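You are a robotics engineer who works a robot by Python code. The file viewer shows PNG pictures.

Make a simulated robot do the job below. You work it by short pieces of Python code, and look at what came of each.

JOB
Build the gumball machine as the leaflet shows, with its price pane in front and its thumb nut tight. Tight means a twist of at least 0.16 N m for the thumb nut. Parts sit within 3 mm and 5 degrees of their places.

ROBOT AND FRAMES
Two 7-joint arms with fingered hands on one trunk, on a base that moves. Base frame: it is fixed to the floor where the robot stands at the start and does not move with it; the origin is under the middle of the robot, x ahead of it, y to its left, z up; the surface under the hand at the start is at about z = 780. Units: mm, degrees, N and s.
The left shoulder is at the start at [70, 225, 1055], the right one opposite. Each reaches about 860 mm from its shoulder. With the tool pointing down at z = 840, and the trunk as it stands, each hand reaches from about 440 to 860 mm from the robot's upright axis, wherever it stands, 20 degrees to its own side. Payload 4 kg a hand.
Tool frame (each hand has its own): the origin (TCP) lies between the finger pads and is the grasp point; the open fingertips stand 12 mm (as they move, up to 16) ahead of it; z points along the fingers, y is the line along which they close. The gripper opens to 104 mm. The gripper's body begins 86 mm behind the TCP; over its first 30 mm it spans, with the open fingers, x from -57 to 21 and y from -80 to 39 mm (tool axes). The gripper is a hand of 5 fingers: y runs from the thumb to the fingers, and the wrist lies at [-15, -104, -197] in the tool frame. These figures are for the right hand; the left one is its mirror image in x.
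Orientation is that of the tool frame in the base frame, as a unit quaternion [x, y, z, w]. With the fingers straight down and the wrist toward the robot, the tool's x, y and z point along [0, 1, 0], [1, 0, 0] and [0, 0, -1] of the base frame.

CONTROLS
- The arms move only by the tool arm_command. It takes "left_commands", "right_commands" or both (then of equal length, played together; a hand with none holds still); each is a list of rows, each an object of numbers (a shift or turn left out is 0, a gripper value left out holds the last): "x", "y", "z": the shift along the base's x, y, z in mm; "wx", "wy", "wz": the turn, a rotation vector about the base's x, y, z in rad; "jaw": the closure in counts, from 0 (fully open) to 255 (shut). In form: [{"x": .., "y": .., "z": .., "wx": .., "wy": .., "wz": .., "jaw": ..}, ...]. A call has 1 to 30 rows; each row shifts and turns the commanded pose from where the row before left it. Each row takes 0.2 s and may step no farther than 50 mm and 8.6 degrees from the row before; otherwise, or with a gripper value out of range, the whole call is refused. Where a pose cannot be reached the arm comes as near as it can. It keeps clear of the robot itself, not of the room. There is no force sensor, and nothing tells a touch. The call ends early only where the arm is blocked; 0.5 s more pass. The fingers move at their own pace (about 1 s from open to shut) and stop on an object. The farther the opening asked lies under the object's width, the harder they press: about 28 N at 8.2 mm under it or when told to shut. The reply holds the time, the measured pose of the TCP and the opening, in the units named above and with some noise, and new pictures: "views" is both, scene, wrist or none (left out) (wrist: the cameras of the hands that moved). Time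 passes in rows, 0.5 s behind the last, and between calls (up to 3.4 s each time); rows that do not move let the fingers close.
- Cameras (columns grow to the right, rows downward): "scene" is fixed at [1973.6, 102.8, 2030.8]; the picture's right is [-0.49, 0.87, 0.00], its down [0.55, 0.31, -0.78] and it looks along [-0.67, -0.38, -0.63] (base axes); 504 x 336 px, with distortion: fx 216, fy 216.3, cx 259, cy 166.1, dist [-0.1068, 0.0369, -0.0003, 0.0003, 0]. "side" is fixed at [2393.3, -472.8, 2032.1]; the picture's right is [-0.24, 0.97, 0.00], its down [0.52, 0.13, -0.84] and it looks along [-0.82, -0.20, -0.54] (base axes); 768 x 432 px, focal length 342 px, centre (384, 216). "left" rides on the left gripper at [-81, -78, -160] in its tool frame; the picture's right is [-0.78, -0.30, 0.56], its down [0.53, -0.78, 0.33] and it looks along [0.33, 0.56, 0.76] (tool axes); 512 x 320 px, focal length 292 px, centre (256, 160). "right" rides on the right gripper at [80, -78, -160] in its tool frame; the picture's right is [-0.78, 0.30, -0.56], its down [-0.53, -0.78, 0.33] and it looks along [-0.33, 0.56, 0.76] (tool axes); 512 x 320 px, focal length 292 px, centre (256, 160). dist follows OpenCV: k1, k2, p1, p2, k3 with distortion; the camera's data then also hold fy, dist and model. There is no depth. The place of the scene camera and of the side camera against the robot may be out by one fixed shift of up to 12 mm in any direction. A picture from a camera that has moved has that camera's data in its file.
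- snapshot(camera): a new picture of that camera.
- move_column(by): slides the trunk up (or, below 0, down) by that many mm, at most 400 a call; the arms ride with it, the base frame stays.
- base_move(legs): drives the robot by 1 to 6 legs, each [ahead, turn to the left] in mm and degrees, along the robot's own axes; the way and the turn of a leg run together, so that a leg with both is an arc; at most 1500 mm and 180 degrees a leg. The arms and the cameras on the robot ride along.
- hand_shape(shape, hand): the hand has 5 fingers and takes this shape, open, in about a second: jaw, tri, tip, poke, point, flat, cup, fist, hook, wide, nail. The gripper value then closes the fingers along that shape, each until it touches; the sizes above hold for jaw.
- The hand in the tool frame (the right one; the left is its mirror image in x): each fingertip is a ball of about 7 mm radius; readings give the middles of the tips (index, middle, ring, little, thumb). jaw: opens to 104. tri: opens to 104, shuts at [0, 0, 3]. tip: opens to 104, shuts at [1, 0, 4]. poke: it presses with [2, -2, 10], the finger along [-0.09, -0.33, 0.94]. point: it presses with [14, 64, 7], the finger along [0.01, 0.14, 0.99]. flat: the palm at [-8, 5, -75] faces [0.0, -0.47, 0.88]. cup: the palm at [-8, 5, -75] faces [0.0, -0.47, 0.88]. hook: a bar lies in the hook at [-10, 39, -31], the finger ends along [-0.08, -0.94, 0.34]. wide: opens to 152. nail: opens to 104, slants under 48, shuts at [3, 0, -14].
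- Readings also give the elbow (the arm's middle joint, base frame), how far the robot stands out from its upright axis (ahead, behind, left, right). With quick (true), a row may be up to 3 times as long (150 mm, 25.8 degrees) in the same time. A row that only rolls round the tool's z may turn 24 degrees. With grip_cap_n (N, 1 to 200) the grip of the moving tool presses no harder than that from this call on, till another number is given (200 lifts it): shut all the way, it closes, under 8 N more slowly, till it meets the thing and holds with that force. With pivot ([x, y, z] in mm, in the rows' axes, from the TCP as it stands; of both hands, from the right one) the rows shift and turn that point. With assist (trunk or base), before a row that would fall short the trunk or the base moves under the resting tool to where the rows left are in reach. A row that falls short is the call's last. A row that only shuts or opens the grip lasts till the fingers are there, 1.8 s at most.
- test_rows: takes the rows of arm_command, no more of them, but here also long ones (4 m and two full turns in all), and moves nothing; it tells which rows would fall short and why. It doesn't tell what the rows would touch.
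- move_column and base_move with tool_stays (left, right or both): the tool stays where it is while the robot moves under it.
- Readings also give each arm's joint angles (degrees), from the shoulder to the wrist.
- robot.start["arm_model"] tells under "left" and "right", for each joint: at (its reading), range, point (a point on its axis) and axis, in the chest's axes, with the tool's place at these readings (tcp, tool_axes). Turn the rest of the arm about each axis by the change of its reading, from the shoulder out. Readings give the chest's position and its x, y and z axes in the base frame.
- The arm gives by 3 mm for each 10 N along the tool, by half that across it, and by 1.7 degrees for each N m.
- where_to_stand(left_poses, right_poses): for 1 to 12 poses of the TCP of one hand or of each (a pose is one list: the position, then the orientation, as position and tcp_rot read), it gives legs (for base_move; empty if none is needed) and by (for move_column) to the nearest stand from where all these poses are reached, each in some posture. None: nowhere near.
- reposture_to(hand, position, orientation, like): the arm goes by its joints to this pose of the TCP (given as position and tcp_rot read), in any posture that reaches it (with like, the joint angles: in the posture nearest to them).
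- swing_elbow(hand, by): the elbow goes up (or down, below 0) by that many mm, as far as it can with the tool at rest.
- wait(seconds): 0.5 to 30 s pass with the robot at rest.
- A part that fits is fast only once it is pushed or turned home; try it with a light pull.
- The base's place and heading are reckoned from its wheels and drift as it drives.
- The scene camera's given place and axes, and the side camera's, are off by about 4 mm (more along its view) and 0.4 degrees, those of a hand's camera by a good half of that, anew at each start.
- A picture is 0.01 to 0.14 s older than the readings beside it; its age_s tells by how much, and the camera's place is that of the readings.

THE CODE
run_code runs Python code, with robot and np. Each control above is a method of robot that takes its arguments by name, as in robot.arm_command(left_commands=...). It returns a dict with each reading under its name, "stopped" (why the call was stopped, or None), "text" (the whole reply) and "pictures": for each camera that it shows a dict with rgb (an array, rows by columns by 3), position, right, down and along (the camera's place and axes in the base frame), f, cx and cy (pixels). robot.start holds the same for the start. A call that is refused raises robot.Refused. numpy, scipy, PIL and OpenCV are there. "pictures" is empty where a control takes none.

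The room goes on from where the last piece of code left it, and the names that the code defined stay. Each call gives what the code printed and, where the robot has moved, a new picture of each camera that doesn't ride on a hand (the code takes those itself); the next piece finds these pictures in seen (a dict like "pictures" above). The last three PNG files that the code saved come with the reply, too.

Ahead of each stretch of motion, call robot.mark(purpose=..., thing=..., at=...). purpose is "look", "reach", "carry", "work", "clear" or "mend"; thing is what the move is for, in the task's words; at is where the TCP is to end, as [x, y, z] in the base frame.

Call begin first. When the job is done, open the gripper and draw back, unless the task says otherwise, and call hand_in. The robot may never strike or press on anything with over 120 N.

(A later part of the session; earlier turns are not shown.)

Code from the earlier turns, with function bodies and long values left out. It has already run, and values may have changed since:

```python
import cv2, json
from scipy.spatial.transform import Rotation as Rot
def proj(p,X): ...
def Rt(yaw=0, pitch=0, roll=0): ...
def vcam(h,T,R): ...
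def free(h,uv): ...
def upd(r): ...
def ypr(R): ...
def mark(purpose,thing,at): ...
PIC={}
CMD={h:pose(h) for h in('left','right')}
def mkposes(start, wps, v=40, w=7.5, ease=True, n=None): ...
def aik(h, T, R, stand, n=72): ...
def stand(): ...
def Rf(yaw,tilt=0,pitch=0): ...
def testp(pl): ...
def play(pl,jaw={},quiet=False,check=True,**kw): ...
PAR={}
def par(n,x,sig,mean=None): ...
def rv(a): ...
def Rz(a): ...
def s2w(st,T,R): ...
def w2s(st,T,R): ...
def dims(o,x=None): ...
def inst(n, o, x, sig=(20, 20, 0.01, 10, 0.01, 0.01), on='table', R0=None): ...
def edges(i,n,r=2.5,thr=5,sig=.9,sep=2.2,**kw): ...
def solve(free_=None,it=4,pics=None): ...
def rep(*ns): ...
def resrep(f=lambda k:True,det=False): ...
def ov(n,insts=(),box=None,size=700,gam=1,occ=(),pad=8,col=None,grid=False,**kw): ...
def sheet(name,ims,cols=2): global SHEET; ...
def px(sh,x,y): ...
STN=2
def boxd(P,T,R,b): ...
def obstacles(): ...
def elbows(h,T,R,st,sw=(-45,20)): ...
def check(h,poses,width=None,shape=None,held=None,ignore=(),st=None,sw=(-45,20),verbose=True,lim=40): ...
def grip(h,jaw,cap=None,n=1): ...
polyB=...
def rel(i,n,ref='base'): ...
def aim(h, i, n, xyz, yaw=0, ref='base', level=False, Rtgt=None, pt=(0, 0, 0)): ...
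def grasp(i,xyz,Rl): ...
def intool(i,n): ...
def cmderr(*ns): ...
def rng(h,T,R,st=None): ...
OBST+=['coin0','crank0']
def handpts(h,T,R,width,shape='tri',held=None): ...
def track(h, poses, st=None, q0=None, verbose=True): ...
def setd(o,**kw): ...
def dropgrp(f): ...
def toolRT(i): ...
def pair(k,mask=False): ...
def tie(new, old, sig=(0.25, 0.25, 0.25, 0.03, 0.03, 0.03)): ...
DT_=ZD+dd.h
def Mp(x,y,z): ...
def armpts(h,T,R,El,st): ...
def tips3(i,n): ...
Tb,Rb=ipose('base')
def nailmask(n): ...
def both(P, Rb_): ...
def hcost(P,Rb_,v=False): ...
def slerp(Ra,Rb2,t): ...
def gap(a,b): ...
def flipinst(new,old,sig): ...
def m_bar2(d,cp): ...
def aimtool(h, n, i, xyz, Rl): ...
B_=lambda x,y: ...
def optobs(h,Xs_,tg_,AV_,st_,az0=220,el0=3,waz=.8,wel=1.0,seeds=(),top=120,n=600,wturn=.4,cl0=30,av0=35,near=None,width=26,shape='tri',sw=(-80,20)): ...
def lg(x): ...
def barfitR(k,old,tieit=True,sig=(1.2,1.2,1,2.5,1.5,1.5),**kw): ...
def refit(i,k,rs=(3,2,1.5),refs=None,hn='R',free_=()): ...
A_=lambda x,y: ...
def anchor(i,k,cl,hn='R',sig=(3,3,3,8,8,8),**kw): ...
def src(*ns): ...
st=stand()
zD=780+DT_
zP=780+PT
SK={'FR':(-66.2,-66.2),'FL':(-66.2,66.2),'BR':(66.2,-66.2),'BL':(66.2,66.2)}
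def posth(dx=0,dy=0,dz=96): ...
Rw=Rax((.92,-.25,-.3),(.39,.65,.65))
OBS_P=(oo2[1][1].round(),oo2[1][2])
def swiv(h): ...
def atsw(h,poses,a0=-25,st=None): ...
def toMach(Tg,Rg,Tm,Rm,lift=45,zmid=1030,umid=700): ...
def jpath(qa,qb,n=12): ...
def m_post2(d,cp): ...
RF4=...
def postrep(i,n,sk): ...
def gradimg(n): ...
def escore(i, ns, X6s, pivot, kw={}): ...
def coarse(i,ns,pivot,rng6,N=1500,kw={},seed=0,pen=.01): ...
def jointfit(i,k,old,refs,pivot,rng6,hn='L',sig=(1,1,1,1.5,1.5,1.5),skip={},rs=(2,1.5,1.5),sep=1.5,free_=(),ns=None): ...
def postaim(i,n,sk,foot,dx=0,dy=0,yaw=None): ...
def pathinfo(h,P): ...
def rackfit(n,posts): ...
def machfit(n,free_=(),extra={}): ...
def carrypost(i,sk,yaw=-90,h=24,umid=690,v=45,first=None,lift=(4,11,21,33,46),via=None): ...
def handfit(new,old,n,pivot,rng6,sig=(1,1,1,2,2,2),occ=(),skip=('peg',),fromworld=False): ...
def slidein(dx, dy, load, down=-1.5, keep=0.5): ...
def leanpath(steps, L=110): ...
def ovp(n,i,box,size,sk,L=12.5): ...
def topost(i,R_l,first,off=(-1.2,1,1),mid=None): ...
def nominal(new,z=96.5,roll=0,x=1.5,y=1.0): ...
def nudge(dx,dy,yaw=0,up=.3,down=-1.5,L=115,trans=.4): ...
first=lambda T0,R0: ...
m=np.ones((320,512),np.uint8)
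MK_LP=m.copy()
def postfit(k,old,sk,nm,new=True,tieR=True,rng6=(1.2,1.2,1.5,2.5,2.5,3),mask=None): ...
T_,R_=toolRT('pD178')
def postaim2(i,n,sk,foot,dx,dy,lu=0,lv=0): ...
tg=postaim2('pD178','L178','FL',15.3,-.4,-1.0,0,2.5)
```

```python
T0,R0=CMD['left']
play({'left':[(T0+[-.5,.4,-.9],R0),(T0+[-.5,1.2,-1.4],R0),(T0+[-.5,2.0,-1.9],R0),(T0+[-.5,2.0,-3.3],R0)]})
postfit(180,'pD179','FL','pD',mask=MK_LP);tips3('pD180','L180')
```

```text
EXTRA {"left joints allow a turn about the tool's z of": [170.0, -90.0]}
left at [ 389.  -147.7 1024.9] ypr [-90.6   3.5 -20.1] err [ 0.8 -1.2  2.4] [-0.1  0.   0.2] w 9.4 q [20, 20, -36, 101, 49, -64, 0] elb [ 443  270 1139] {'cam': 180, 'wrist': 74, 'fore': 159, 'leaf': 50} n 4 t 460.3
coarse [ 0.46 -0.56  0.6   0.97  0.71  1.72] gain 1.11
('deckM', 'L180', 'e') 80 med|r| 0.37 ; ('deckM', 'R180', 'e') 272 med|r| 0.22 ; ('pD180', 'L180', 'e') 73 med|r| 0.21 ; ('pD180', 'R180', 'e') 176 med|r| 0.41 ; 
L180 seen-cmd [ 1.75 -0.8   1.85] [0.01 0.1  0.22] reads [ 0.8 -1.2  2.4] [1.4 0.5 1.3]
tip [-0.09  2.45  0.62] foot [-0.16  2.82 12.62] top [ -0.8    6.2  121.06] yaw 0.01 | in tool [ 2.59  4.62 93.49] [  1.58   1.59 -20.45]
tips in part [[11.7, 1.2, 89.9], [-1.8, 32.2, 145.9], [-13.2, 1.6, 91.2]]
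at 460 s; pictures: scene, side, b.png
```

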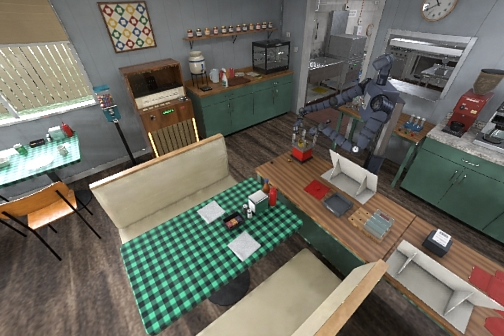

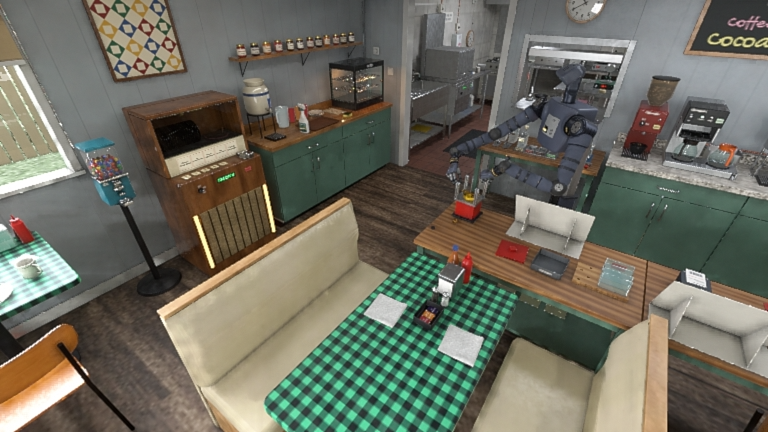

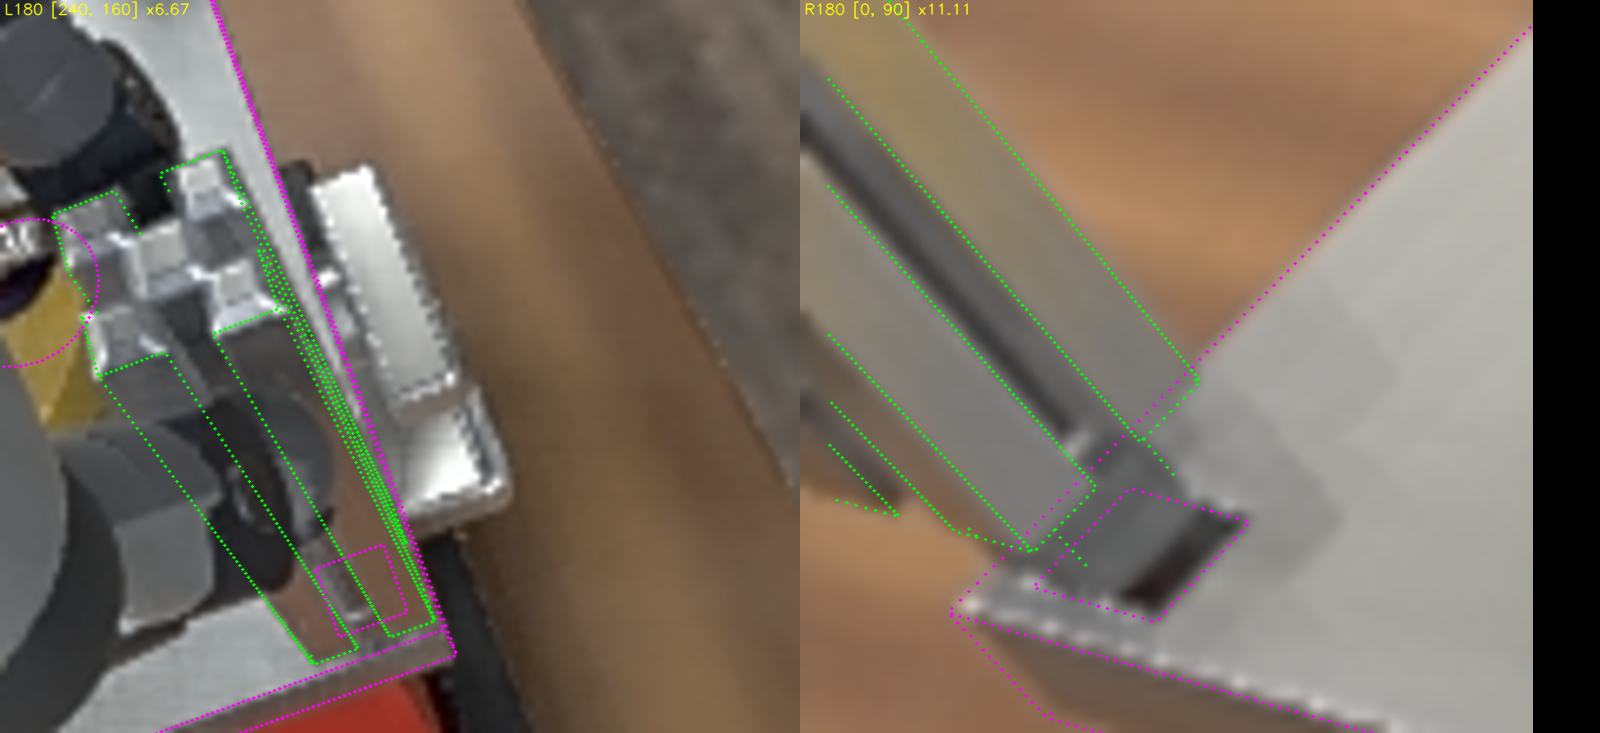

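```python
P=leanpath([(0,-.5,.6,0,-1.8,0),(0,-1.7,.6,0,-3,0),(0,-3.0,.3,0,-3.2,0),(0,-3.4,-1.5,0,-3.0,0)],L=106)
play({'left':P})
postfit(181,'pD180','FL','pD',mask=MK_LP);tips3('pD181','L181')
```

```text
EXTRA {"left joints allow a turn about the tool's z of": [160.0, -90.0]}
left at [ 388.9 -155.3 1019.2] ypr [-91.1   0.1 -20. ] err [ 0.7  0.2 -1.6] [ 0.3 -0.2 -0.3] w 9.5 q [23, 19, -37, 98, 49, -67, 1] elb [ 449  252 1141] {'cam': 165, 'wrist': 60, 'fore': 144, 'leaf': 50} n 4 t 461.4
coarse [ 0.19 -1.29  0.52  0.   -0.67  1.89] gain 1.09
('deckM', 'L181', 'e') 78 med|r| 0.36 ; ('deckM', 'R181', 'e') 267 med|r| 0.19 ; ('pD181', 'L181', 'e') 83 med|r| 0.39 ; ('pD181', 'R181', 'e') 235 med|r| 0.36 ; 
L181 seen-cmd [ 2.52 -0.36 -1.16] [ 0.26 -0.09 -0.16] reads [ 0.7  0.2 -1.6] [ 3.1  0.3 -1.9]
tip [ 0.15 -0.04 -3.97] foot [ 0.16 -0.35  8.02] top [  0.23  -3.11 116.49] yaw -0.33 | in tool [ 2.58  4.79 93.59] [  1.53   1.59 -20.02]
tips in part [[11.7, 1.4, 90.0], [-1.8, 32.0, 146.2], [-13.2, 1.8, 91.2]]
at 461 s; pictures: scene, side, b.png
```

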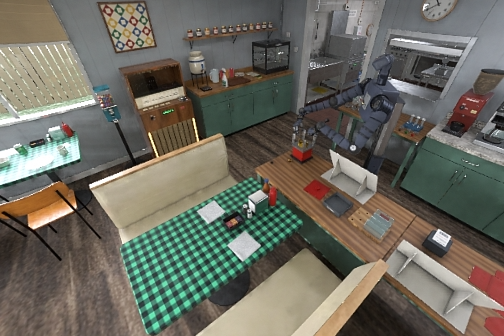

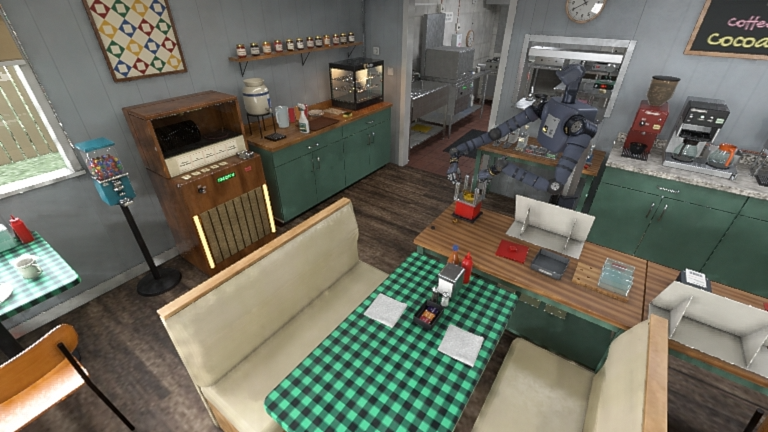

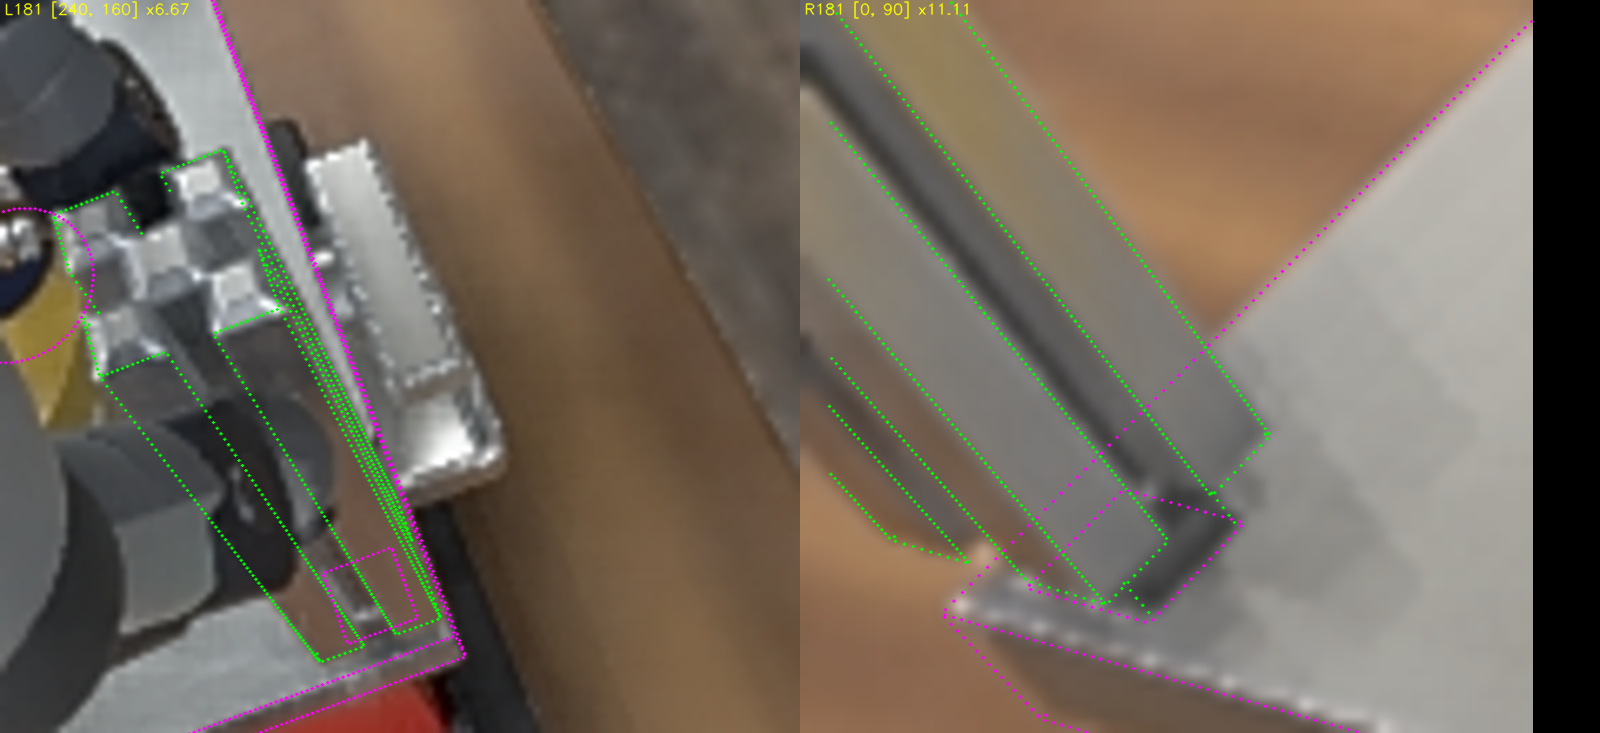

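```python
P=leanpath([(0,0,-3,0,.7,0),(0,0,-7.5,0,1.4,0),(0,0,-11.5,0,1.5,0)],L=106)
play({'left':P})
postfit(182,'pD181','FL','pD',mask=MK_LP)
```

```text
EXTRA {"left joints allow a turn about the tool's z of": [160.0, -80.0]}
left at [ 390.6 -152.8 1011.5] ypr [-90.9   1.8 -20.2] err [ 2.4 -0.1  2.2] [ 0.1  0.1 -0.1] w 9.5 q [21, 19, -37, 97, 49, -64, -1] elb [ 444  261 1142] {'cam': 166, 'wrist': 63, 'fore': 145, 'leaf': 53} n 3 t 462.4
coarse [ 0.55 -0.12 -0.    0.   -0.72 -0.58] gain 1.06
('deckM', 'L182', 'e') 83 med|r| 0.27 ; ('deckM', 'R182', 'e') 246 med|r| 0.17 ; ('pD182', 'L182', 'e') 100 med|r| 0.33 ; ('pD182', 'R182', 'e') 266 med|r| 0.18 ; 
L182 seen-cmd [ 2.18 -0.75  1.63] [ 0.14  0.15 -0.06] reads [ 2.4 -0.1  2.2] [1.2 0.3 1.1]
tip [ -1.47  -3.26 -14.  ] foot [-1.32 -3.03 -2.  ] top [  0.06  -0.92 106.47] yaw -0.84 | in tool [ 1.71  4.71 94.82] [  2.14   0.66 -19.49]
at 462 s; pictures: scene, side, b.png
```

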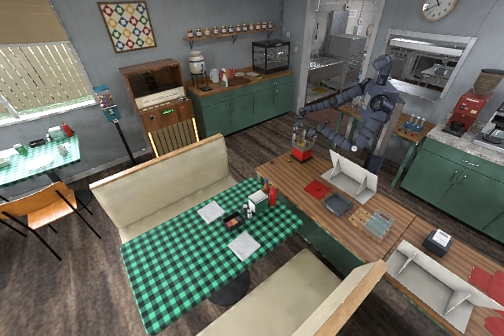

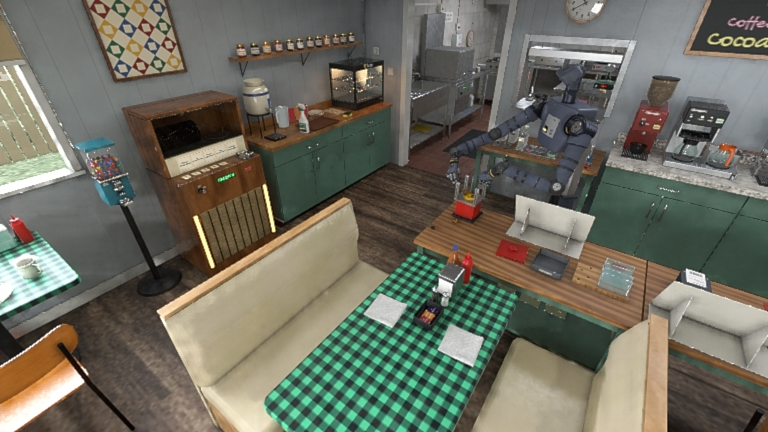

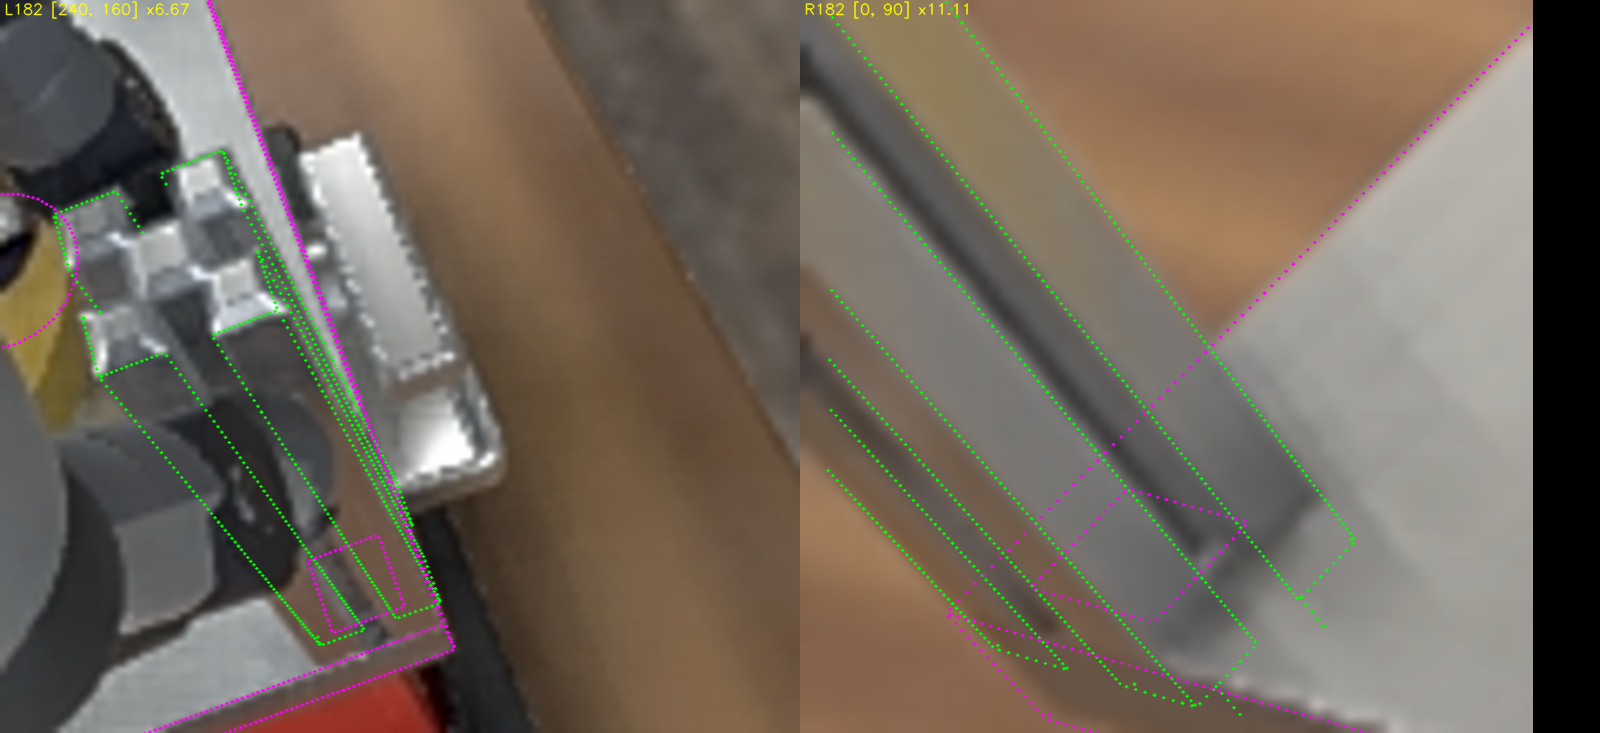

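```python
inst('PFL','post',[-66.2,66.2,DT_,0,0,0],(.4,.4,.3,1.5,.7,.7),on='base');OBST.append('PFL');RF4['PFL']=dict(skip=('peg',),sep=1.5)
dropgrp(lambda q:q[0] in('pD182',))
for i in range(4): rep('p_pane%d'%i)
PH=dims('pane')['H'] if isinstance(dims('pane'),dict) else dims('pane').H;print(PH)
SIDE={'B':(66.2,0,0),'F':(-66.2,0,0),'L':(0,66.2,-90),'R':(0,-66.2,-90)}
def paneheld(gz,gy=0,tilt=0):
    Rl=Rf(0,tilt);P=np.array([(0,y,z) for y in np.linspace(-61,61,9) for z in np.linspace(0,107,7)],float);return np.c_[(P-[0,gy,gz])@Rl,np.full(len(P),2.)]
def panepose(s,dz,gz=92,gy=0,tilt=0):
    x,y,yw=SIDE[s];d=Rz(yw)@[0,gy,0];return w2s(STN,Mp(x+d[0],y+d[1],zD+gz+dz),Rb@Rf(yw,tilt))
for tilt in (0,-10):
    print('tilt',tilt)
    for i in range(4):
        T,R=grasp('pane%d'%i,(0,0,92),Rf(0,tilt));print(i,rng('left',T,R),check('left',[(T,R)],width=22,shape='tri',ignore=('pane%d'%i,),verbose=False))
    for s in SIDE:
        print(s,[rng('left',*panepose(s,dz,tilt=tilt)) for dz in (0,115)],check('left',[panepose(s,dz,tilt=tilt) for dz in (0,20,40,60)],width=16,shape='tri',verbose=False,lim=30))
```

```text
p_pane0 [-65.89  49.03   3.48   0.21  -0.2    0.3 ] +- [0.68 0.39 0.1  0.21 0.22 0.45]
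p_pane1 [-20.95  48.97   3.47   0.16   0.04  -0.14] +- [0.89 0.56 0.1  0.27 0.25 0.6 ]
p_pane2 [22.6  48.96  3.47  0.12 -0.01  0.01] +- [0.94 0.56 0.1  0.27 0.25 0.66]
p_pane3 [67.84 48.89  3.47  0.12 -0.01 -0.55] +- [1.32 0.73 0.1  0.28 0.26 0.82]
106.83514740077386
tilt 0
0 sw -128..28 best 40 at -76 q=[-15, 17, 102, 63, 44, -64, -65] {'hand-pane1': (6, 0, 17)}
1 sw -125..47 best 46 at -80 q=[-12, 23, 101, 56, 41, -61, -64] {'hand-pane0': (9, 0, 12), 'hand-pane2': (5, 0, 17)}
2 sw -127..59 best 44 at -82 q=[-10, 30, 98, 47, 40, -57, -64] {'hand-pane1': (9, 0, 12), 'hand-pane3': (6, 0, 17)}
3 sw -128..59 best 30 at 0 q=[-34, 48, 33, 33, 116, -29, -59] {'hand-pane2': (9, 0, 12)}
B ['sw -101..48 best 29 at 3 q=[72, 6, -104, 67, 45, -85, 119]', 'sw -90..59 best 29 at 21 q=[94, 7, -115, 78, 66, -85, 123]'] {'hand-base': (7, 0, 13), 'hand-PBL': (17, 0, 23)}
F ['sw -88..46 best 18 at 1 q=[71, -5, -107, 73, 47, -95, 133]', 'sw -8..58 best 17 at 21 q=[94, -5, -114, 84, 71, -93, 138]'] {'hand-base': (16, 1, 18), 'hand-PFL': (17, 0, 23)}
L ['sw -112..44 best 45 at -45 q=[29, 25, -47, 99, 36, -63, 3]', 'sw -103..46 best 34 at -43 q=[39, 27, -45, 109, 43, -78, 10]'] {'hand-base': (16, 1, 18), 'hand-PBL': (17, 0, 23)}
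R ['sw -104..45 best 36 at -6 q=[66, 14, -92, 68, 58, -39, 21]', 'sw -101..55 best 40 at -4 q=[77, 18, -90, 80, 65, -49, 24]'] {'hand-base': (7, 0, 13), 'hand-PBR': (17, 0, 23)}
tilt -10
0 sw -124..25 best 45 at -71 q=[-19, 23, 102, 51, 53, -68, -65] {'hand-pane1': (4, 0, 21)}
1 sw -127..22 best 41 at -82 q=[-14, 30, 106, 43, 46, -67, -67] {'hand-pane0': (9, 0, 12), 'hand-pane2': (4, 0, 21)}
2 sw -128..58 best 27 at -98 q=[-9, 40, 115, 30, 34, -63, -72] {'hand-pane1': (9, 0, 12), 'hand-pane3': (4, 0, 21)}
3 none {'NOIK': [0], 'hand-pane2': (9, 0, 12)}
B ['sw -99..50 best 34 at 5 q=[72, 12, -106, 76, 39, -80, 130]', 'sw -96..53 best 31 at 15 q=[90, 14, -111, 87, 55, -84, 131]'] {'hand-base': (7, 0, 13), 'hand-PBL': (7, 0, 23)}
F ['sw -95..47 best 22 at 2 q=[71, 0, -109, 82, 41, -91, 143]', 'sw -90..59 best 21 at 22 q=[95, -2, -116, 93, 64, -89, 149]'] {'hand-base': (16, 1, 18), 'hand-PFL': (8, 0, 23)}
L ['sw -110..39 best 49 at -35 q=[35, 30, -54, 94, 53, -56, 4]', 'sw -109..40 best 39 at -41 q=[40, 29, -44, 105, 55, -74, 10]'] {'hand-base': (16, 1, 18), 'hand-PBL': (8, 0, 23)}
R ['sw -109..47 best 37 at -4 q=[67, 14, -92, 62, 79, -35, 7]', 'sw -100..49 best 41 at -2 q=[78, 19, -91, 75, 81, -44, 16]'] {'hand-base': (7, 0, 13), 'hand-PBR': (8, 0, 23)}
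at 462 s; pictures: none, as the robot has not moved
```

```python
AV=[]
for s in SIDE:
    for dz in (0,50,115,150):
        T,R=s2w(STN,*panepose(s,dz));AV.append(handpts('left',T,R,30,'tri',paneheld(92)))
        e=elbows('left',T,R,st,(-60,25))
        if e is not None and len(e[2]): t=np.linspace(0,1,6)[:,None,None];P=(e[1]+(e[2][::4]-e[1])*t).reshape(-1,3);AV.append(np.c_[P,np.full(len(P),50.)])
AVn=np.vstack(AV);print(AVn.shape)
Xs=np.array([Mp(x,y,zP) for x,y in SK.values()]+[Mp(x,y,zP+15) for x,y in SK.values()]+[Mp(0,0,1075)])
seeds=[(OBS_P[0]+[0,-30,40],rv([15,-15,0])@OBS_P[1]),(OBS_P[0]+[40,-40,30],Rz(20)@rv([10,-15,0])@OBS_P[1]),(np.array([400,-380,1000.]),Rt(0,25,45)),(np.array([330,-340,1000.]),Rt(-15,35,35)),(np.array([311,-314,1040.]),Rw),(np.array([300,-290,1000.]),Rt(-25,40,15))]
oo3=optobs('right',Xs,Mp(0,0,zP),AVn,st,az0=240,el0=22,waz=1.0,wel=2,seeds=seeds,top=112,n=1800,wturn=.3)
for o in oo3: print(rng('right',o[1],o[2]),proj(vcam('right',o[1],o[2]),Xs[[0,1,2,3,8]]).round().astype(int).tolist())
```

```text
(1682, 4)
[ 336. -335.  978.] [-12.   1.  49.] cam [ 243. -385. 1142.] D,el,az 291 23 -142 free [84. 23. 23. 42. 97.  7.  7. 29. 15.] av 47 cl 30 arm 476 mg 17 turn 19 322
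[ 407. -367.  973.] [15.  7. 46.] cam [ 328. -447. 1132.] D,el,az 279 22 -119 free [113.  20.  46.  29. 100.   7.  28.  14.   7.] av 35 cl 47 arm 99 mg -30 turn 25 513
[ 366. -345. 1009.] [-1. 15. 37.] cam [ 245. -376. 1158.] D,el,az 291 27 -144 free [72. 34. 48. 60. 73. 25. 59. 46. 42.] av 36 cl 30 arm 482 mg 17 turn 16 330
[ 359. -343.  992.] [-4.  8. 40.] cam [ 256. -375. 1155.] D,el,az 282 27 -142 free [76. 19. 48. 37. 84.  6. 33. 22. 17.] av 41 cl 30 arm 479 mg 16 turn 11 318
[ 378. -348. 1068.] [ 49.  58. -41.] cam [ 188. -316. 1038.] D,el,az 283 2 -161 free [119.   6.  97.  80.  98.  10.  89.  91.  99.] av 35 cl 53 arm 457 mg 34 turn 80 387
[ 317. -278.  998.] [-40.  25.  24.] cam [ 211. -177. 1127.] D,el,az 267 22 170 free [25. 11. 60. 31. 33.  7. 46. 17. 14.] av 40 cl 30 arm 404 mg 41 turn 45 351
sw -123..56 best 35 at -18 q=[48, 28, -61, 37, 128, -64, -44] [[173, 116], [22, 129], [214, 23], [99, 43], [93, 16]]
none [[112, 138], [19, 92], [239, 46], [142, 29], [103, 7]]
sw -125..54 best 34 at -27 q=[49, 25, -53, 37, 122, -67, -60] [[181, 155], [33, 116], [245, 81], [135, 60], [143, 43]]
sw -125..54 best 34 at -20 q=[51, 25, -61, 36, 125, -65, -53] [[177, 136], [18, 110], [237, 49], [118, 37], [121, 17]]
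sw -123..26 best 37 at -71 q=[24, 14, -4, 54, 120, -74, -126] [[138, 182], [5, 21], [159, 195], [80, 99], [149, 99]]
sw -116..40 best 41 at 3 q=[42, 52, -90, 103, -41, -29, 129] [[230, 123], [10, 112], [184, 60], [30, 36], [131, 14]]
at 462 s; pictures: none, as the robot has not moved
```

```python
seeds=[(oo3[2][1]+[-30,30,0],Rz(-12)@oo3[2][2]),(oo3[3][1]+[-30,40,0],Rz(-15)@oo3[3][2]),(oo3[0][1]+[-20,30,0],Rz(-15)@oo3[0][2])]
oo4=optobs('right',Xs,Mp(0,0,zP),AVn,st,az0=203,el0=22,waz=3,wel=2,seeds=seeds,top=112,n=1500,wturn=.3)
for o in oo4: print(rng('right',o[1],o[2]),proj(vcam('right',o[1],o[2]),Xs[[0,1,2,3,8]]).round().astype(int).tolist())
Tg,Rg=grasp('pane3',(0,-10,93),Rt(0));T0,R0=CMD['left']
P1=mkposes(CMD['left'],[(T0+[-2,4,34],R0),(T0+[100,130,45],Rt(-75,0,-12)),(np.array([660,200,1025.]),Rt(-40,0,-4)),(np.array([720,480,975.]),Rt(-8)),(Tg+[0,-15,50],Rg),(Tg+[0,0,35],Rg)],v=45,w=7)
o=pathinfo('left',P1+[(Tg,Rg)])
for s in 'BFLR':
    Tm,Rm=panepose(s,120);y1=SIDE[s][2]
    P2=mkposes((Tg,Rg),[(Tg+[0,0,25],Rg),(np.array([715,480,1010.]),Rt(y1*.15)),(np.array([680,180,1120.]),Rt(y1*.55)),(Tm+[70,130,20],Rt(y1*.9)),(Tm,Rm),panepose(s,0)],v=45,w=7)
    o2=track('left',P2,q0=o[-1][0],verbose=False);L=obstacles()['leaf'][0]
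    print(s,'hover',o2[-5][0].round(),'end',o2[-1][0].round(),'min mg',round(min(x[1] for x in o2)),'max step',round(max(np.abs(a[0]-b[0]).max() for a,b in zip(o2,o2[1:]))),'leaf',min(int((boxd(armpts('left',*p,x[2],stand())[:,:3],*L)-50).min()) for x,p in zip(o2,P2)))
    o3=track('left',P2[::-1],q0=o2[-1][0],verbose=False);print('   back',o3[-1][0].round(),round(min(x[1] for x in o3)))
```

```text
[ 327. -329.  988.] [-15.  13.  37.] cam [ 208. -329. 1142.] D,el,az 293 23 -157 free [60. 16. 44. 35. 71.  6. 29. 20.  6.] av 50 cl 31 arm 464 mg 45 turn 16 301
[ 320. -318.  995.] [-19.   5.  38.] cam [ 221. -321. 1162.] D,el,az 287 28 -157 free [54. 21. 29. 31. 66.  7. 13. 16.  6.] av 41 cl 30 arm 474 mg 52 turn 16 305
[ 316. -303.  974.] [-26.   3.  50.] cam [ 208. -327. 1134.] D,el,az 289 22 -157 free [67. 27. 22. 55. 76. 10.  6. 42. 15.] av 45 cl 30 arm 458 mg 48 turn 28 297
sw -124..48 best 56 at -34 q=[29, 34, -37, 65, 107, -51, -41] [[197, 112], [16, 97], [224, 45], [100, 35], [126, 7]]
sw -125..47 best 61 at -27 q=[31, 38, -44, 72, 102, -48, -24] [[203, 113], [20, 116], [218, 29], [88, 31], [115, 6]]
sw -123..49 best 56 at -33 q=[24, 34, -36, 68, 107, -49, -25] [[198, 96], [26, 140], [202, 22], [81, 56], [94, 15]]
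end q [-29.  41.  53.  38.  85. -36. -51.] min margin 18 max q2 47 elb [ 385.  522. 1214.] leaf 46 n 24
B hover [  43.   -2.  -36.   86.  -15. -114.   70.] end [ 36.  -7. -37.  67. -21. -94.  79.] min mg -3 max step 17 leaf 75
   back [-11.  34.  90.  46.  42. -55. -56.] 6
F hover [  35.  -13.  -45.   93.  -25. -124.   76.] end [  30.  -14.  -49.   73.  -24. -105.   89.] min mg -18 max step 16 leaf 61
   back [-11.  34.  90.  45.  42. -55. -56.] -1
L hover [ 33.  24. -34. 115.  39. -87.   8.] end [ 23.  20. -38.  99.  33. -68.  -4.] min mg 16 max step 13 leaf 49
   back [-26.  37.  65.  45.  68. -43. -46.] 16
R hover [ 48.  11. -44.  87.  37. -78.   7.] end [ 42.   5. -47.  68.  35. -59.  -4.] min mg 18 max step 13 leaf 95
   back [-28.  38.  63.  46.  71. -42. -45.] 24
at 462 s; pictures: none, as the robot has not moved
```

```python
for s in 'FB':
  for tilt in (0,-12):
    T,R=panepose(s,116,gz=94,tilt=tilt);r,D=aik('left',T,R,stand(),36);Q,mg,El=r;ok=(Q[:,1]<92)&(Q[:,5]<0)&(np.abs(Q[:,2])<150)&(Q[:,0]>10)&(Q[:,1]>-23)&(Q[:,2]<0)&(Q[:,0]<110)
    print(s,tilt);[print('   ',q.round().astype(int),int(m),e.round().astype(int)) for q,m,e in zip(Q[ok],mg[ok],El[ok])]
```

```text
F 0
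    [  32  -21  -40   85  -35 -117   72] -1 [ 305   76 1179]
    [  37  -16  -46   85  -25 -120   79] -5 [ 339   74 1186]
    [  42  -12  -52   85  -13 -123   87] -7 [ 372   71 1199]
    [  47   -8  -59   85   -2 -123   95] -8 [ 401   67 1216]
    [  53   -5  -66   85   10 -123  103] -7 [ 428   62 1239]
    [  59   -3  -73   85   22 -121  111] -6 [ 449   56 1266]
    [  66   -1  -80   85   32 -118  118] -2 [ 466   49 1296]
    [  72   -1  -88   85   42 -114  124] 1 [ 477   42 1328]
    [  79   -1  -95   85   51 -109  129] 6 [ 482   35 1362]
    [  85   -2 -103   85   60 -103  133] 12 [ 481   28 1396]
    [  91   -4 -110   85   67  -97  137] 18 [ 474   21 1429]
    [  97   -6 -117   85   75  -90  139] 16 [ 462   14 1461]
    [ 103  -10 -124   85   82  -83  140] 13 [ 443    8 1490]
    [ 108  -14 -130   85   89  -77  141] 9 [ 420    3 1516]
F -12
    [  22  -21  -37   95  -41 -107   73] 1 [ 275  107 1155]
    [  27  -16  -43   95  -32 -111   79] 3 [ 314  107 1156]
    [  33  -11  -48   95  -23 -115   87] 0 [ 351  104 1165]
    [  38   -6  -55   95  -13 -117   95] -1 [ 387  100 1179]
    [  44   -3  -61   95   -2 -118  103] -2 [ 419   95 1200]
    [  51    1  -68   95    8 -117  112] -2 [ 448   88 1225]
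    [  57    3  -75   95   19 -116  120] 0 [ 471   81 1255]
    [  64    4  -83   95   28 -113  128] 2 [ 489   72 1289]
    [  72    5  -90   95   37 -109  134] 6 [ 500   63 1324]
    [  79    4  -98   95   45 -104  140] 11 [ 505   54 1362]
    [  86    3 -105   95   53  -98  145] 17 [ 503   45 1399]
    [  93    0 -112   95   60  -92  150] 22 [ 494   36 1436]
    [  99   -3 -119   95   66  -85  153] 18 [ 479   28 1470]
    [ 105   -6 -126   95   72  -78  156] 16 [ 458   20 1502]
B 0
    [  36  -21  -18   79  -41 -102   57] 2 [ 324   64 1192]
    [  38  -15  -25   79  -33 -105   62] 7 [ 356   72 1192]
    [  41  -10  -32   79  -23 -109   68] 6 [ 387   79 1197]
    [  45   -5  -39   79  -13 -111   74] 4 [ 418   85 1208]
    [  49    0  -47   79   -3 -112   81] 3 [ 446   89 1223]
    [  54    4  -55   79    7 -111   88] 3 [ 471   91 1243]
    [  59    7  -64   79   17 -110   95] 4 [ 493   92 1268]
    [  65    9  -72   79   26 -108  102] 7 [ 511   90 1295]
    [  71   10  -81   79   36 -104  107] 10 [ 523   87 1325]
    [  77   11  -90   79   44 -100  112] 14 [ 531   83 1356]
    [ 83  10 -99  79  52 -95 117] 19 [ 533   77 1388]
    [  90    9 -108   79   60  -90  120] 25 [ 529   69 1420]
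    [  95    7 -117   79   68  -84  123] 29 [ 520   61 1450]
    [ 101    3 -125   79   75  -78  125] 21 [ 506   51 1478]
    [ 105    0 -133   79   82  -71  127] 13 [ 488   41 1502]
    [ 109   -5 -141   79   90  -65  127] 6 [ 465   31 1523]
B -12
    [ 30 -17 -20  89 -35 -96  62] 6 [ 326   95 1166]
    [  33  -11  -26   89  -27 -100   68] 12 [ 361  105 1167]
    [  36   -5  -33   89  -19 -103   75] 12 [ 396  113 1174]
    [  40    1  -40   89  -10 -105   82] 10 [ 430  119 1187]
    [  45    6  -48   89   -1 -105   90] 9 [ 461  124 1205]
    [  50   10  -56   89    8 -105   97] 10 [ 489  126 1228]
    [  56   13  -65   89   16 -103  104] 11 [ 513  126 1256]
    [  63   16  -74   89   25 -101  111] 14 [ 532  124 1287]
    [ 70  17 -83  89  33 -97 118] 17 [ 546  119 1321]
    [ 77  17 -92  89  40 -93 124] 21 [ 553  113 1356]
    [  84   17 -102   89   47  -88  129] 26 [ 555  105 1392]
    [  91   15 -111   89   54  -83  133] 32 [ 550   95 1427]
    [  97   12 -120   89   60  -77  137] 27 [ 540   84 1460]
    [ 103    8 -128   89   66  -70  141] 19 [ 524   72 1490]
    [ 108    3 -136   89   72  -63  144] 11 [ 502   59 1517]
at 462 s; pictures: none, as the robot has not moved
```

```python
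def turncam(h,T,R,up,left):
    c=vcam(h,T,R);dR=rv(c['right']*up-c['down']*left);return c['position']+dR@(T-c['position']),dR@R
OBS_N=turncam('right',oo4[0][1],oo4[0][2],4,2.5);OBS_N=(OBS_N[0]+[-6,-8,0],OBS_N[1]);c=vcam('right',*OBS_N);print(OBS_N[0].round(),ypr(OBS_N[1]).round(),proj(c,Xs).round().astype(int).tolist(),free('right',proj(c,Xs)).round(),rng('right',*OBS_N))
print('to left hand poses',gap(handpts('right',*OBS_N,40),AVn))
PR=mkposes(CMD['right'],[OBS_N],v=20,w=5);check('right',PR,width=40,shape='tri',lim=50)
Tg,Rg=grasp('pane3',(0,0,93),Rt(0));T0,R0=CMD['left']
wl=[(T0+[-2,4,34],R0),(T0+[95,135,45],Rt(-78,0,-12)),(np.array([665,200,1025.]),Rt(-42,0,-4)),(np.array([720,490,985.]),Rt(-8)),(Tg+[0,-12,58],Rg),(Tg+[0,0,45],Rg)]
PL=[(T0+[0,0,8],R0)]+mkposes((T0+[0,0,8],R0),wl,v=45,w=7)
check('left',PL[:8],width=42,shape='tip',sw=(-65,-40),lim=40);check('left',PL[8:],width=42,shape='tip',sw=(-30,0),lim=40);check('left',PL[-1:],width=104,shape='tri',sw=(-30,0),lim=40);pathinfo('left',PL+[(Tg,Rg)]);print(testp({'left':PL+[(Tg+[0,0,20],Rg),(Tg,Rg)],'right':PR}))
```

```text
[ 331. -328.  997.] [-14.  16.  39.] [[202, 128], [34, 116], [231, 66], [115, 59], [200, 110], [25, 98], [230, 52], [112, 45], [138, 32]] [52. 35. 65. 58. 58. 26. 51. 45. 31.] sw -123..49 best 53 at -40 q=[28, 30, -31, 62, 107, -58, -46]
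to left hand poses 42.27908097345587
check 5 {'hand-PFR': (29, 4, 16)}
check 8 {'hand-base': (27, 0, 8), 'hand-PFL': (9, 0, 11), 'hand-leaf': (20, 6, 11)}
check 16 {'hand-pane2': (25, 15, 11), 'hand-pane3': (32, 15, 11)}
check 1 {'hand-pane1': (33, 0, 11), 'hand-pane2': (24, 0, 11)}
end q [-27.  42.  56.  33.  85. -38. -56.] min margin 18 max q2 51 elb [ 396.  518. 1214.] leaf 46 n 25
True
at 462 s; pictures: scene, side
```

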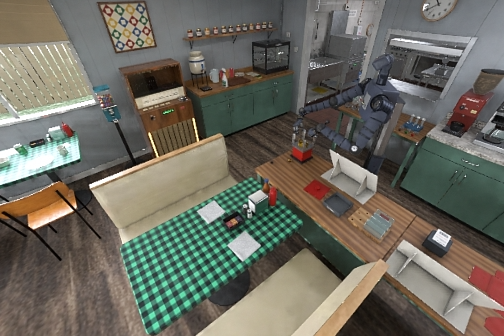

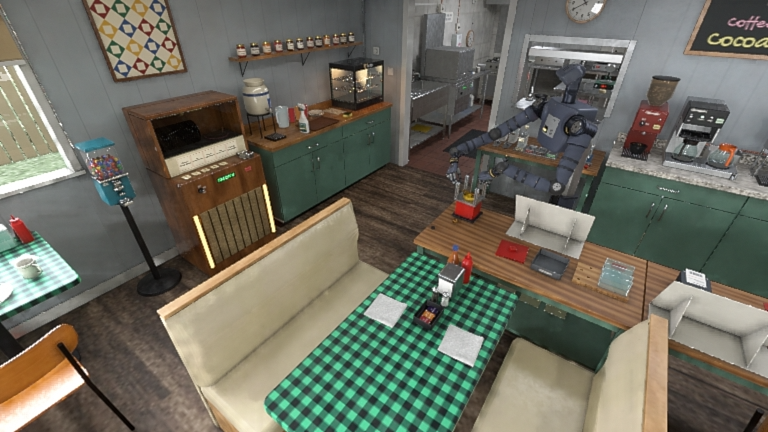

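```python
wl[1]=(T0+[120,105,48],Rt(-78,0,-12))
PL=[(T0+[0,0,8],R0)]+mkposes((T0+[0,0,8],R0),wl,v=45,w=7);check('left',PL[:10],width=42,shape='tip',sw=(-65,-40),lim=45)
mark('clear','post',T0+[0,0,34]);grip('left',152)
mark('reach','pane',Tg);play({'left':PL,'right':[CMD['right']]*2+PR});print('swivel',swiv('left'))
upd(robot.hand_shape(shape='tri',hand='left'))
pair(183)
sheet('a.png',[ov('L183',['pane3','rack','pane2'],(0,0,512,320),900,gam=.8),ov('R183',['PFL','PFR','PBL','PBR'],(0,0,512,320),900,gam=.8)],2)
sheet('b.png',[ov('L183',[],(200,130,440,320),1000,gam=.8)],2)
```

```text
check 10 {'hand-base': (27, 0, 8), 'hand-PFL': (9, 0, 11)}
left w 41.7 [[-0.8, 28.1, 4.4], [8.1, -4.0, -48.5], [24.8, -7.7, -56.0], [35.9, -8.6, -61.5], [-0.4, -28.5, 2.3]] t 464.0 None {}
EXTRA {"left joints allow a turn about the tool's z of": [20.0, 0.0], "right joints allow a turn about the tool's z of": [170.0, -40.0]}
left at [725.5 666.2 921.3] ypr [-0.2  0.4 -0.3] err [ 1.  -1.3 -1.2] [-0.1  0.3 -0. ] w 41.6 q [-39, 42, 53, 48, 86, -37, -40] elb [ 364  546 1238] {'cam': 792, 'wrist': 869, 'fore': 728, 'leaf': 131} n 24 t 469.3
right at [ 330.4 -328.2  996.9] ypr [-13.7  16.4  39.2] err [-0.5 -0.2  0.2] [-0.1  0.1 -0.1] w 40.5 q [29, 31, -33, 62, 109, -56, -46] elb [ -68 -230 1184] {'cam': 265, 'wrist': 222, 'fore': 304, 'leaf': 521} n 24 t 469.3
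swivel -21
at 473 s; pictures: scene, side, a.png, b.png
```

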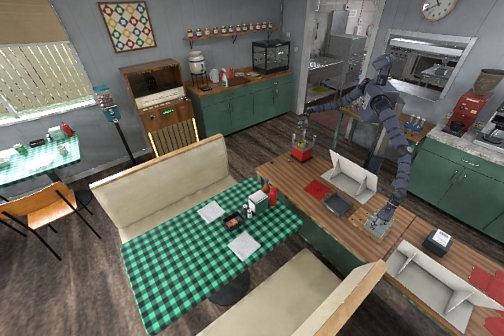

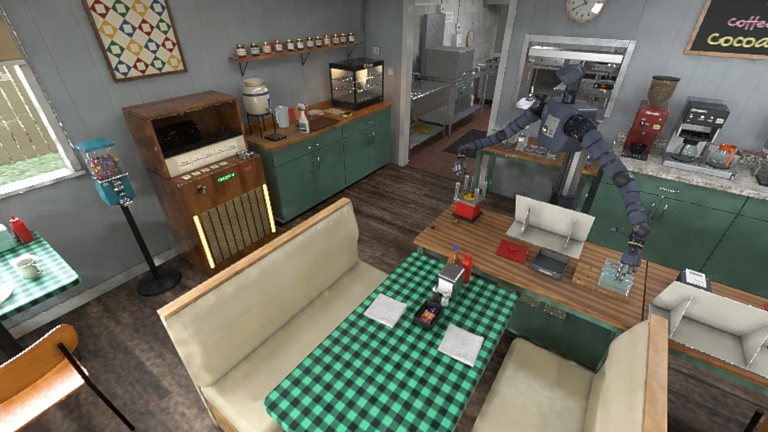

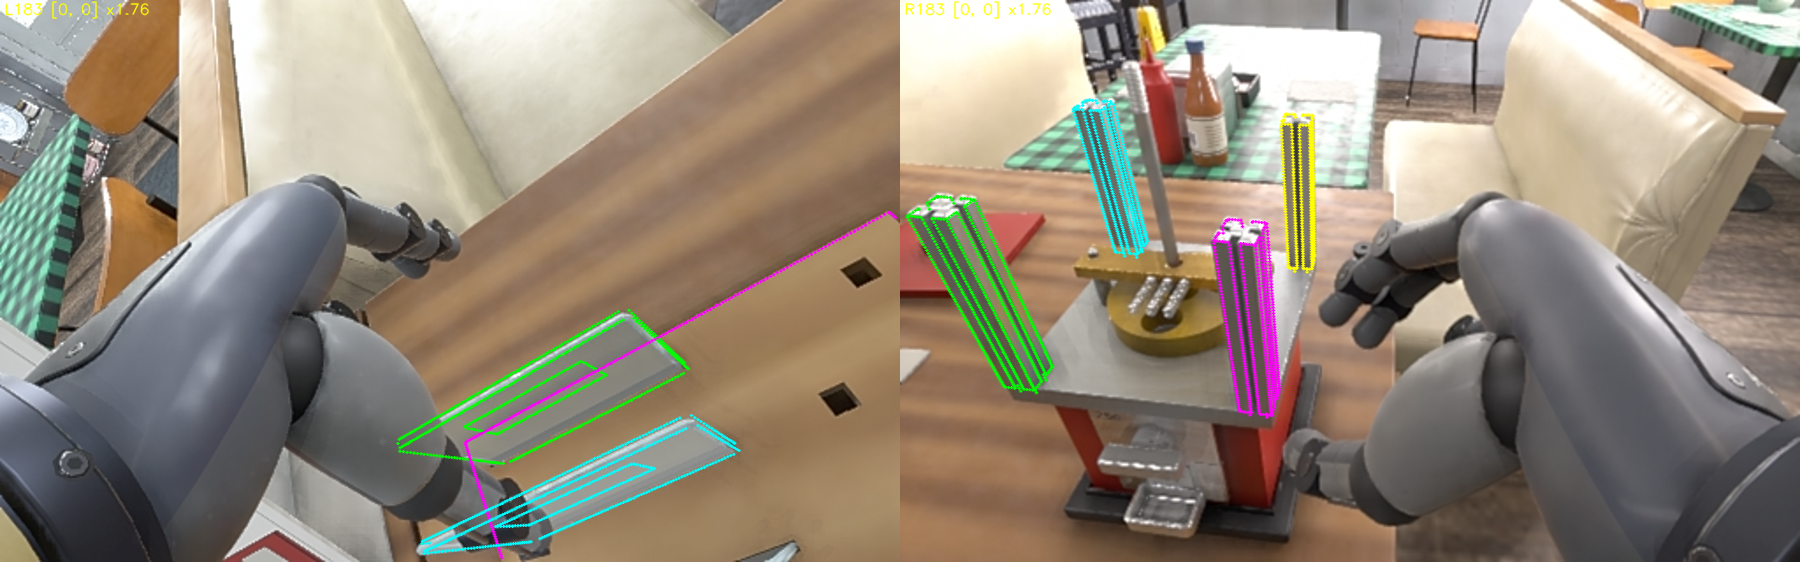

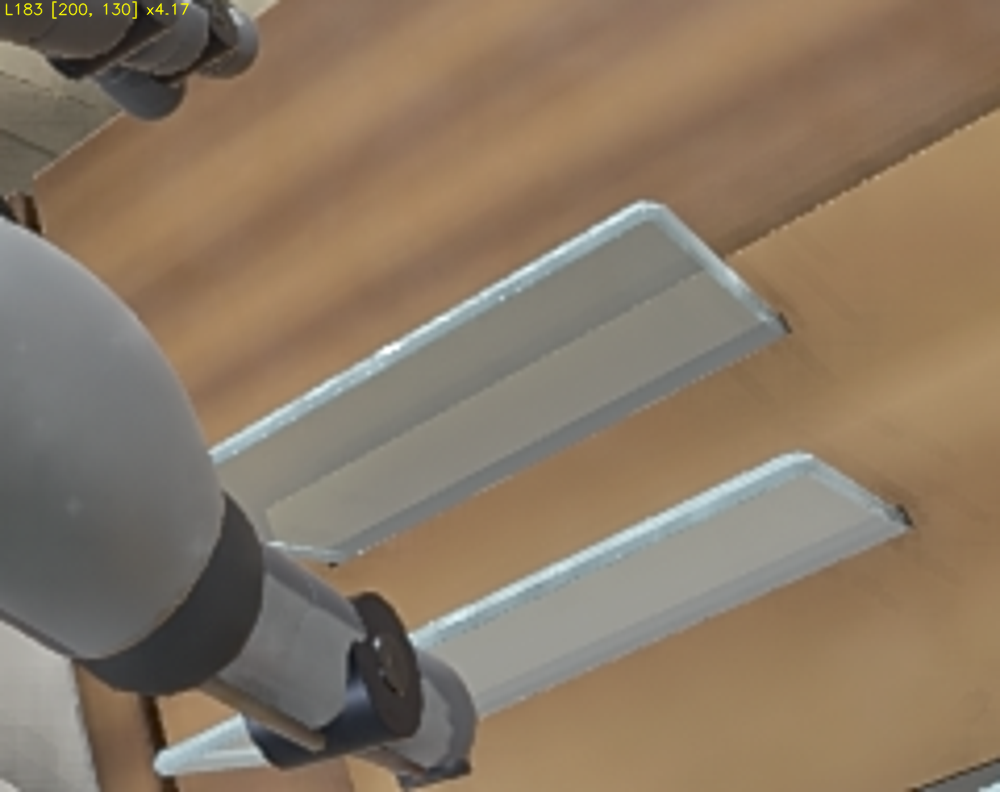

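```python
def panerack(n,panes,free_=()):
    for r_ in (3,2,1.5):
        for i in panes: edges(i,n,r=r_,skip=('lab','bot'),sep=1.2,occ=['rack'])
        edges('rack',n,r=r_,occ=['pane0','pane1','pane2','pane3']);solve(['pic_'+n,*free_],pics=[n],it=2)
    resrep(lambda k:k[1]==n);cmderr(n)
for i in range(4): x=PAR['p_pane%d'%i]['x'].copy();par('p_pane%d'%i,x,(.6,1,.1,.3,.3,.6))
panerack('L183',['pane3','pane2'],('p_pane3','p_pane2'));rep('p_pane3','p_pane2');print(intool('pane3','L183'))
par('pic_R183',np.zeros(6),(1.5,1.5,1.5,.15,.15,.15))
for j in ('PFL','PFR','PBL','PBR'): x=PAR['p_'+j]['x'].copy();x[2]=DT_+.3;x[4:]=0;par('p_'+j,x,(.4,.4,.3,2.5,.15,.15))
machfit('R183',('p_PFL','p_PFR','p_PBL','p_PBR'));rep('pic_R183','p_PFL','p_PFR','p_PBL','p_PBR');resrep(lambda k:k[1]=='R183')
sheet('a.png',[ov('L183',['pane3','pane2'],(230,160,430,320),900,gam=.8,skip=('lab','bot')),ov('R183',['PFL','PFR','PBL','PBR'],(0,20,260,250),900,gam=.8)],2)
```

```text
('pane3', 'L183', 'e') 198 med|r| 0.43 ; ('pane2', 'L183', 'e') 148 med|r| 0.50 ; ('rack', 'L183', 'e') 100 med|r| 0.08 ; 
L183 seen-cmd [ 1.44 -1.42 -0.08] [ 0.11  0.31 -0.15] reads [ 1.2 -1.4 -1.2] [ 2.8 -0.9 -0.5]
p_pane3 [67.69 48.97  3.46  0.02  0.06 -0.97] +- [0.42 0.41 0.1  0.15 0.22 0.25]
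p_pane2 [22.08 49.87  3.46  0.25  0.02 -0.35] +- [0.49 0.42 0.1  0.17 0.23 0.28]
(array([  3.12,  -1.43, 137.89]), array([-0.06, -0.73,  0.03]))
pic_R183 [ 0.27 -0.85 -0.75  0.21  0.03  0.28] +- [0.28 0.23 0.34 0.06 0.08 0.09]
p_PFL [-66.17  65.71 138.5   -0.53   0.09   0.01] +- [0.25 0.28 0.23 0.41 0.12 0.11]
p_PFR [-67.3  -66.31 138.51  -2.6    0.07   0.01] +- [0.33 0.19 0.25 0.44 0.09 0.13]
p_PBL [ 66.48  65.6  138.28  -0.74   0.07  -0.  ] +- [0.34 0.26 0.25 0.75 0.11 0.13]
p_PBR [ 65.77 -66.04 138.24   2.07   0.04  -0.01] +- [0.39 0.28 0.28 1.82 0.11 0.15]
('base', 'R183', 'e') 117 med|r| 0.34 ; ('deckM', 'R183', 'e') 182 med|r| 0.19 ; ('barM', 'R183', 'e') 139 med|r| 0.26 ; ('wheelM', 'R183', 'e') 56 med|r| 0.23 ; ('PBL', 'R183', 'e') 361 med|r| 0.19 ; ('PBR', 'R183', 'e') 165 med|r| 0.33 ; ('PFR', 'R183', 'e') 413 med|r| 0.24 ; ('PFL', 'R183', 'e') 485 med|r| 0.22 ;
at 473 s; pictures: a.png
```

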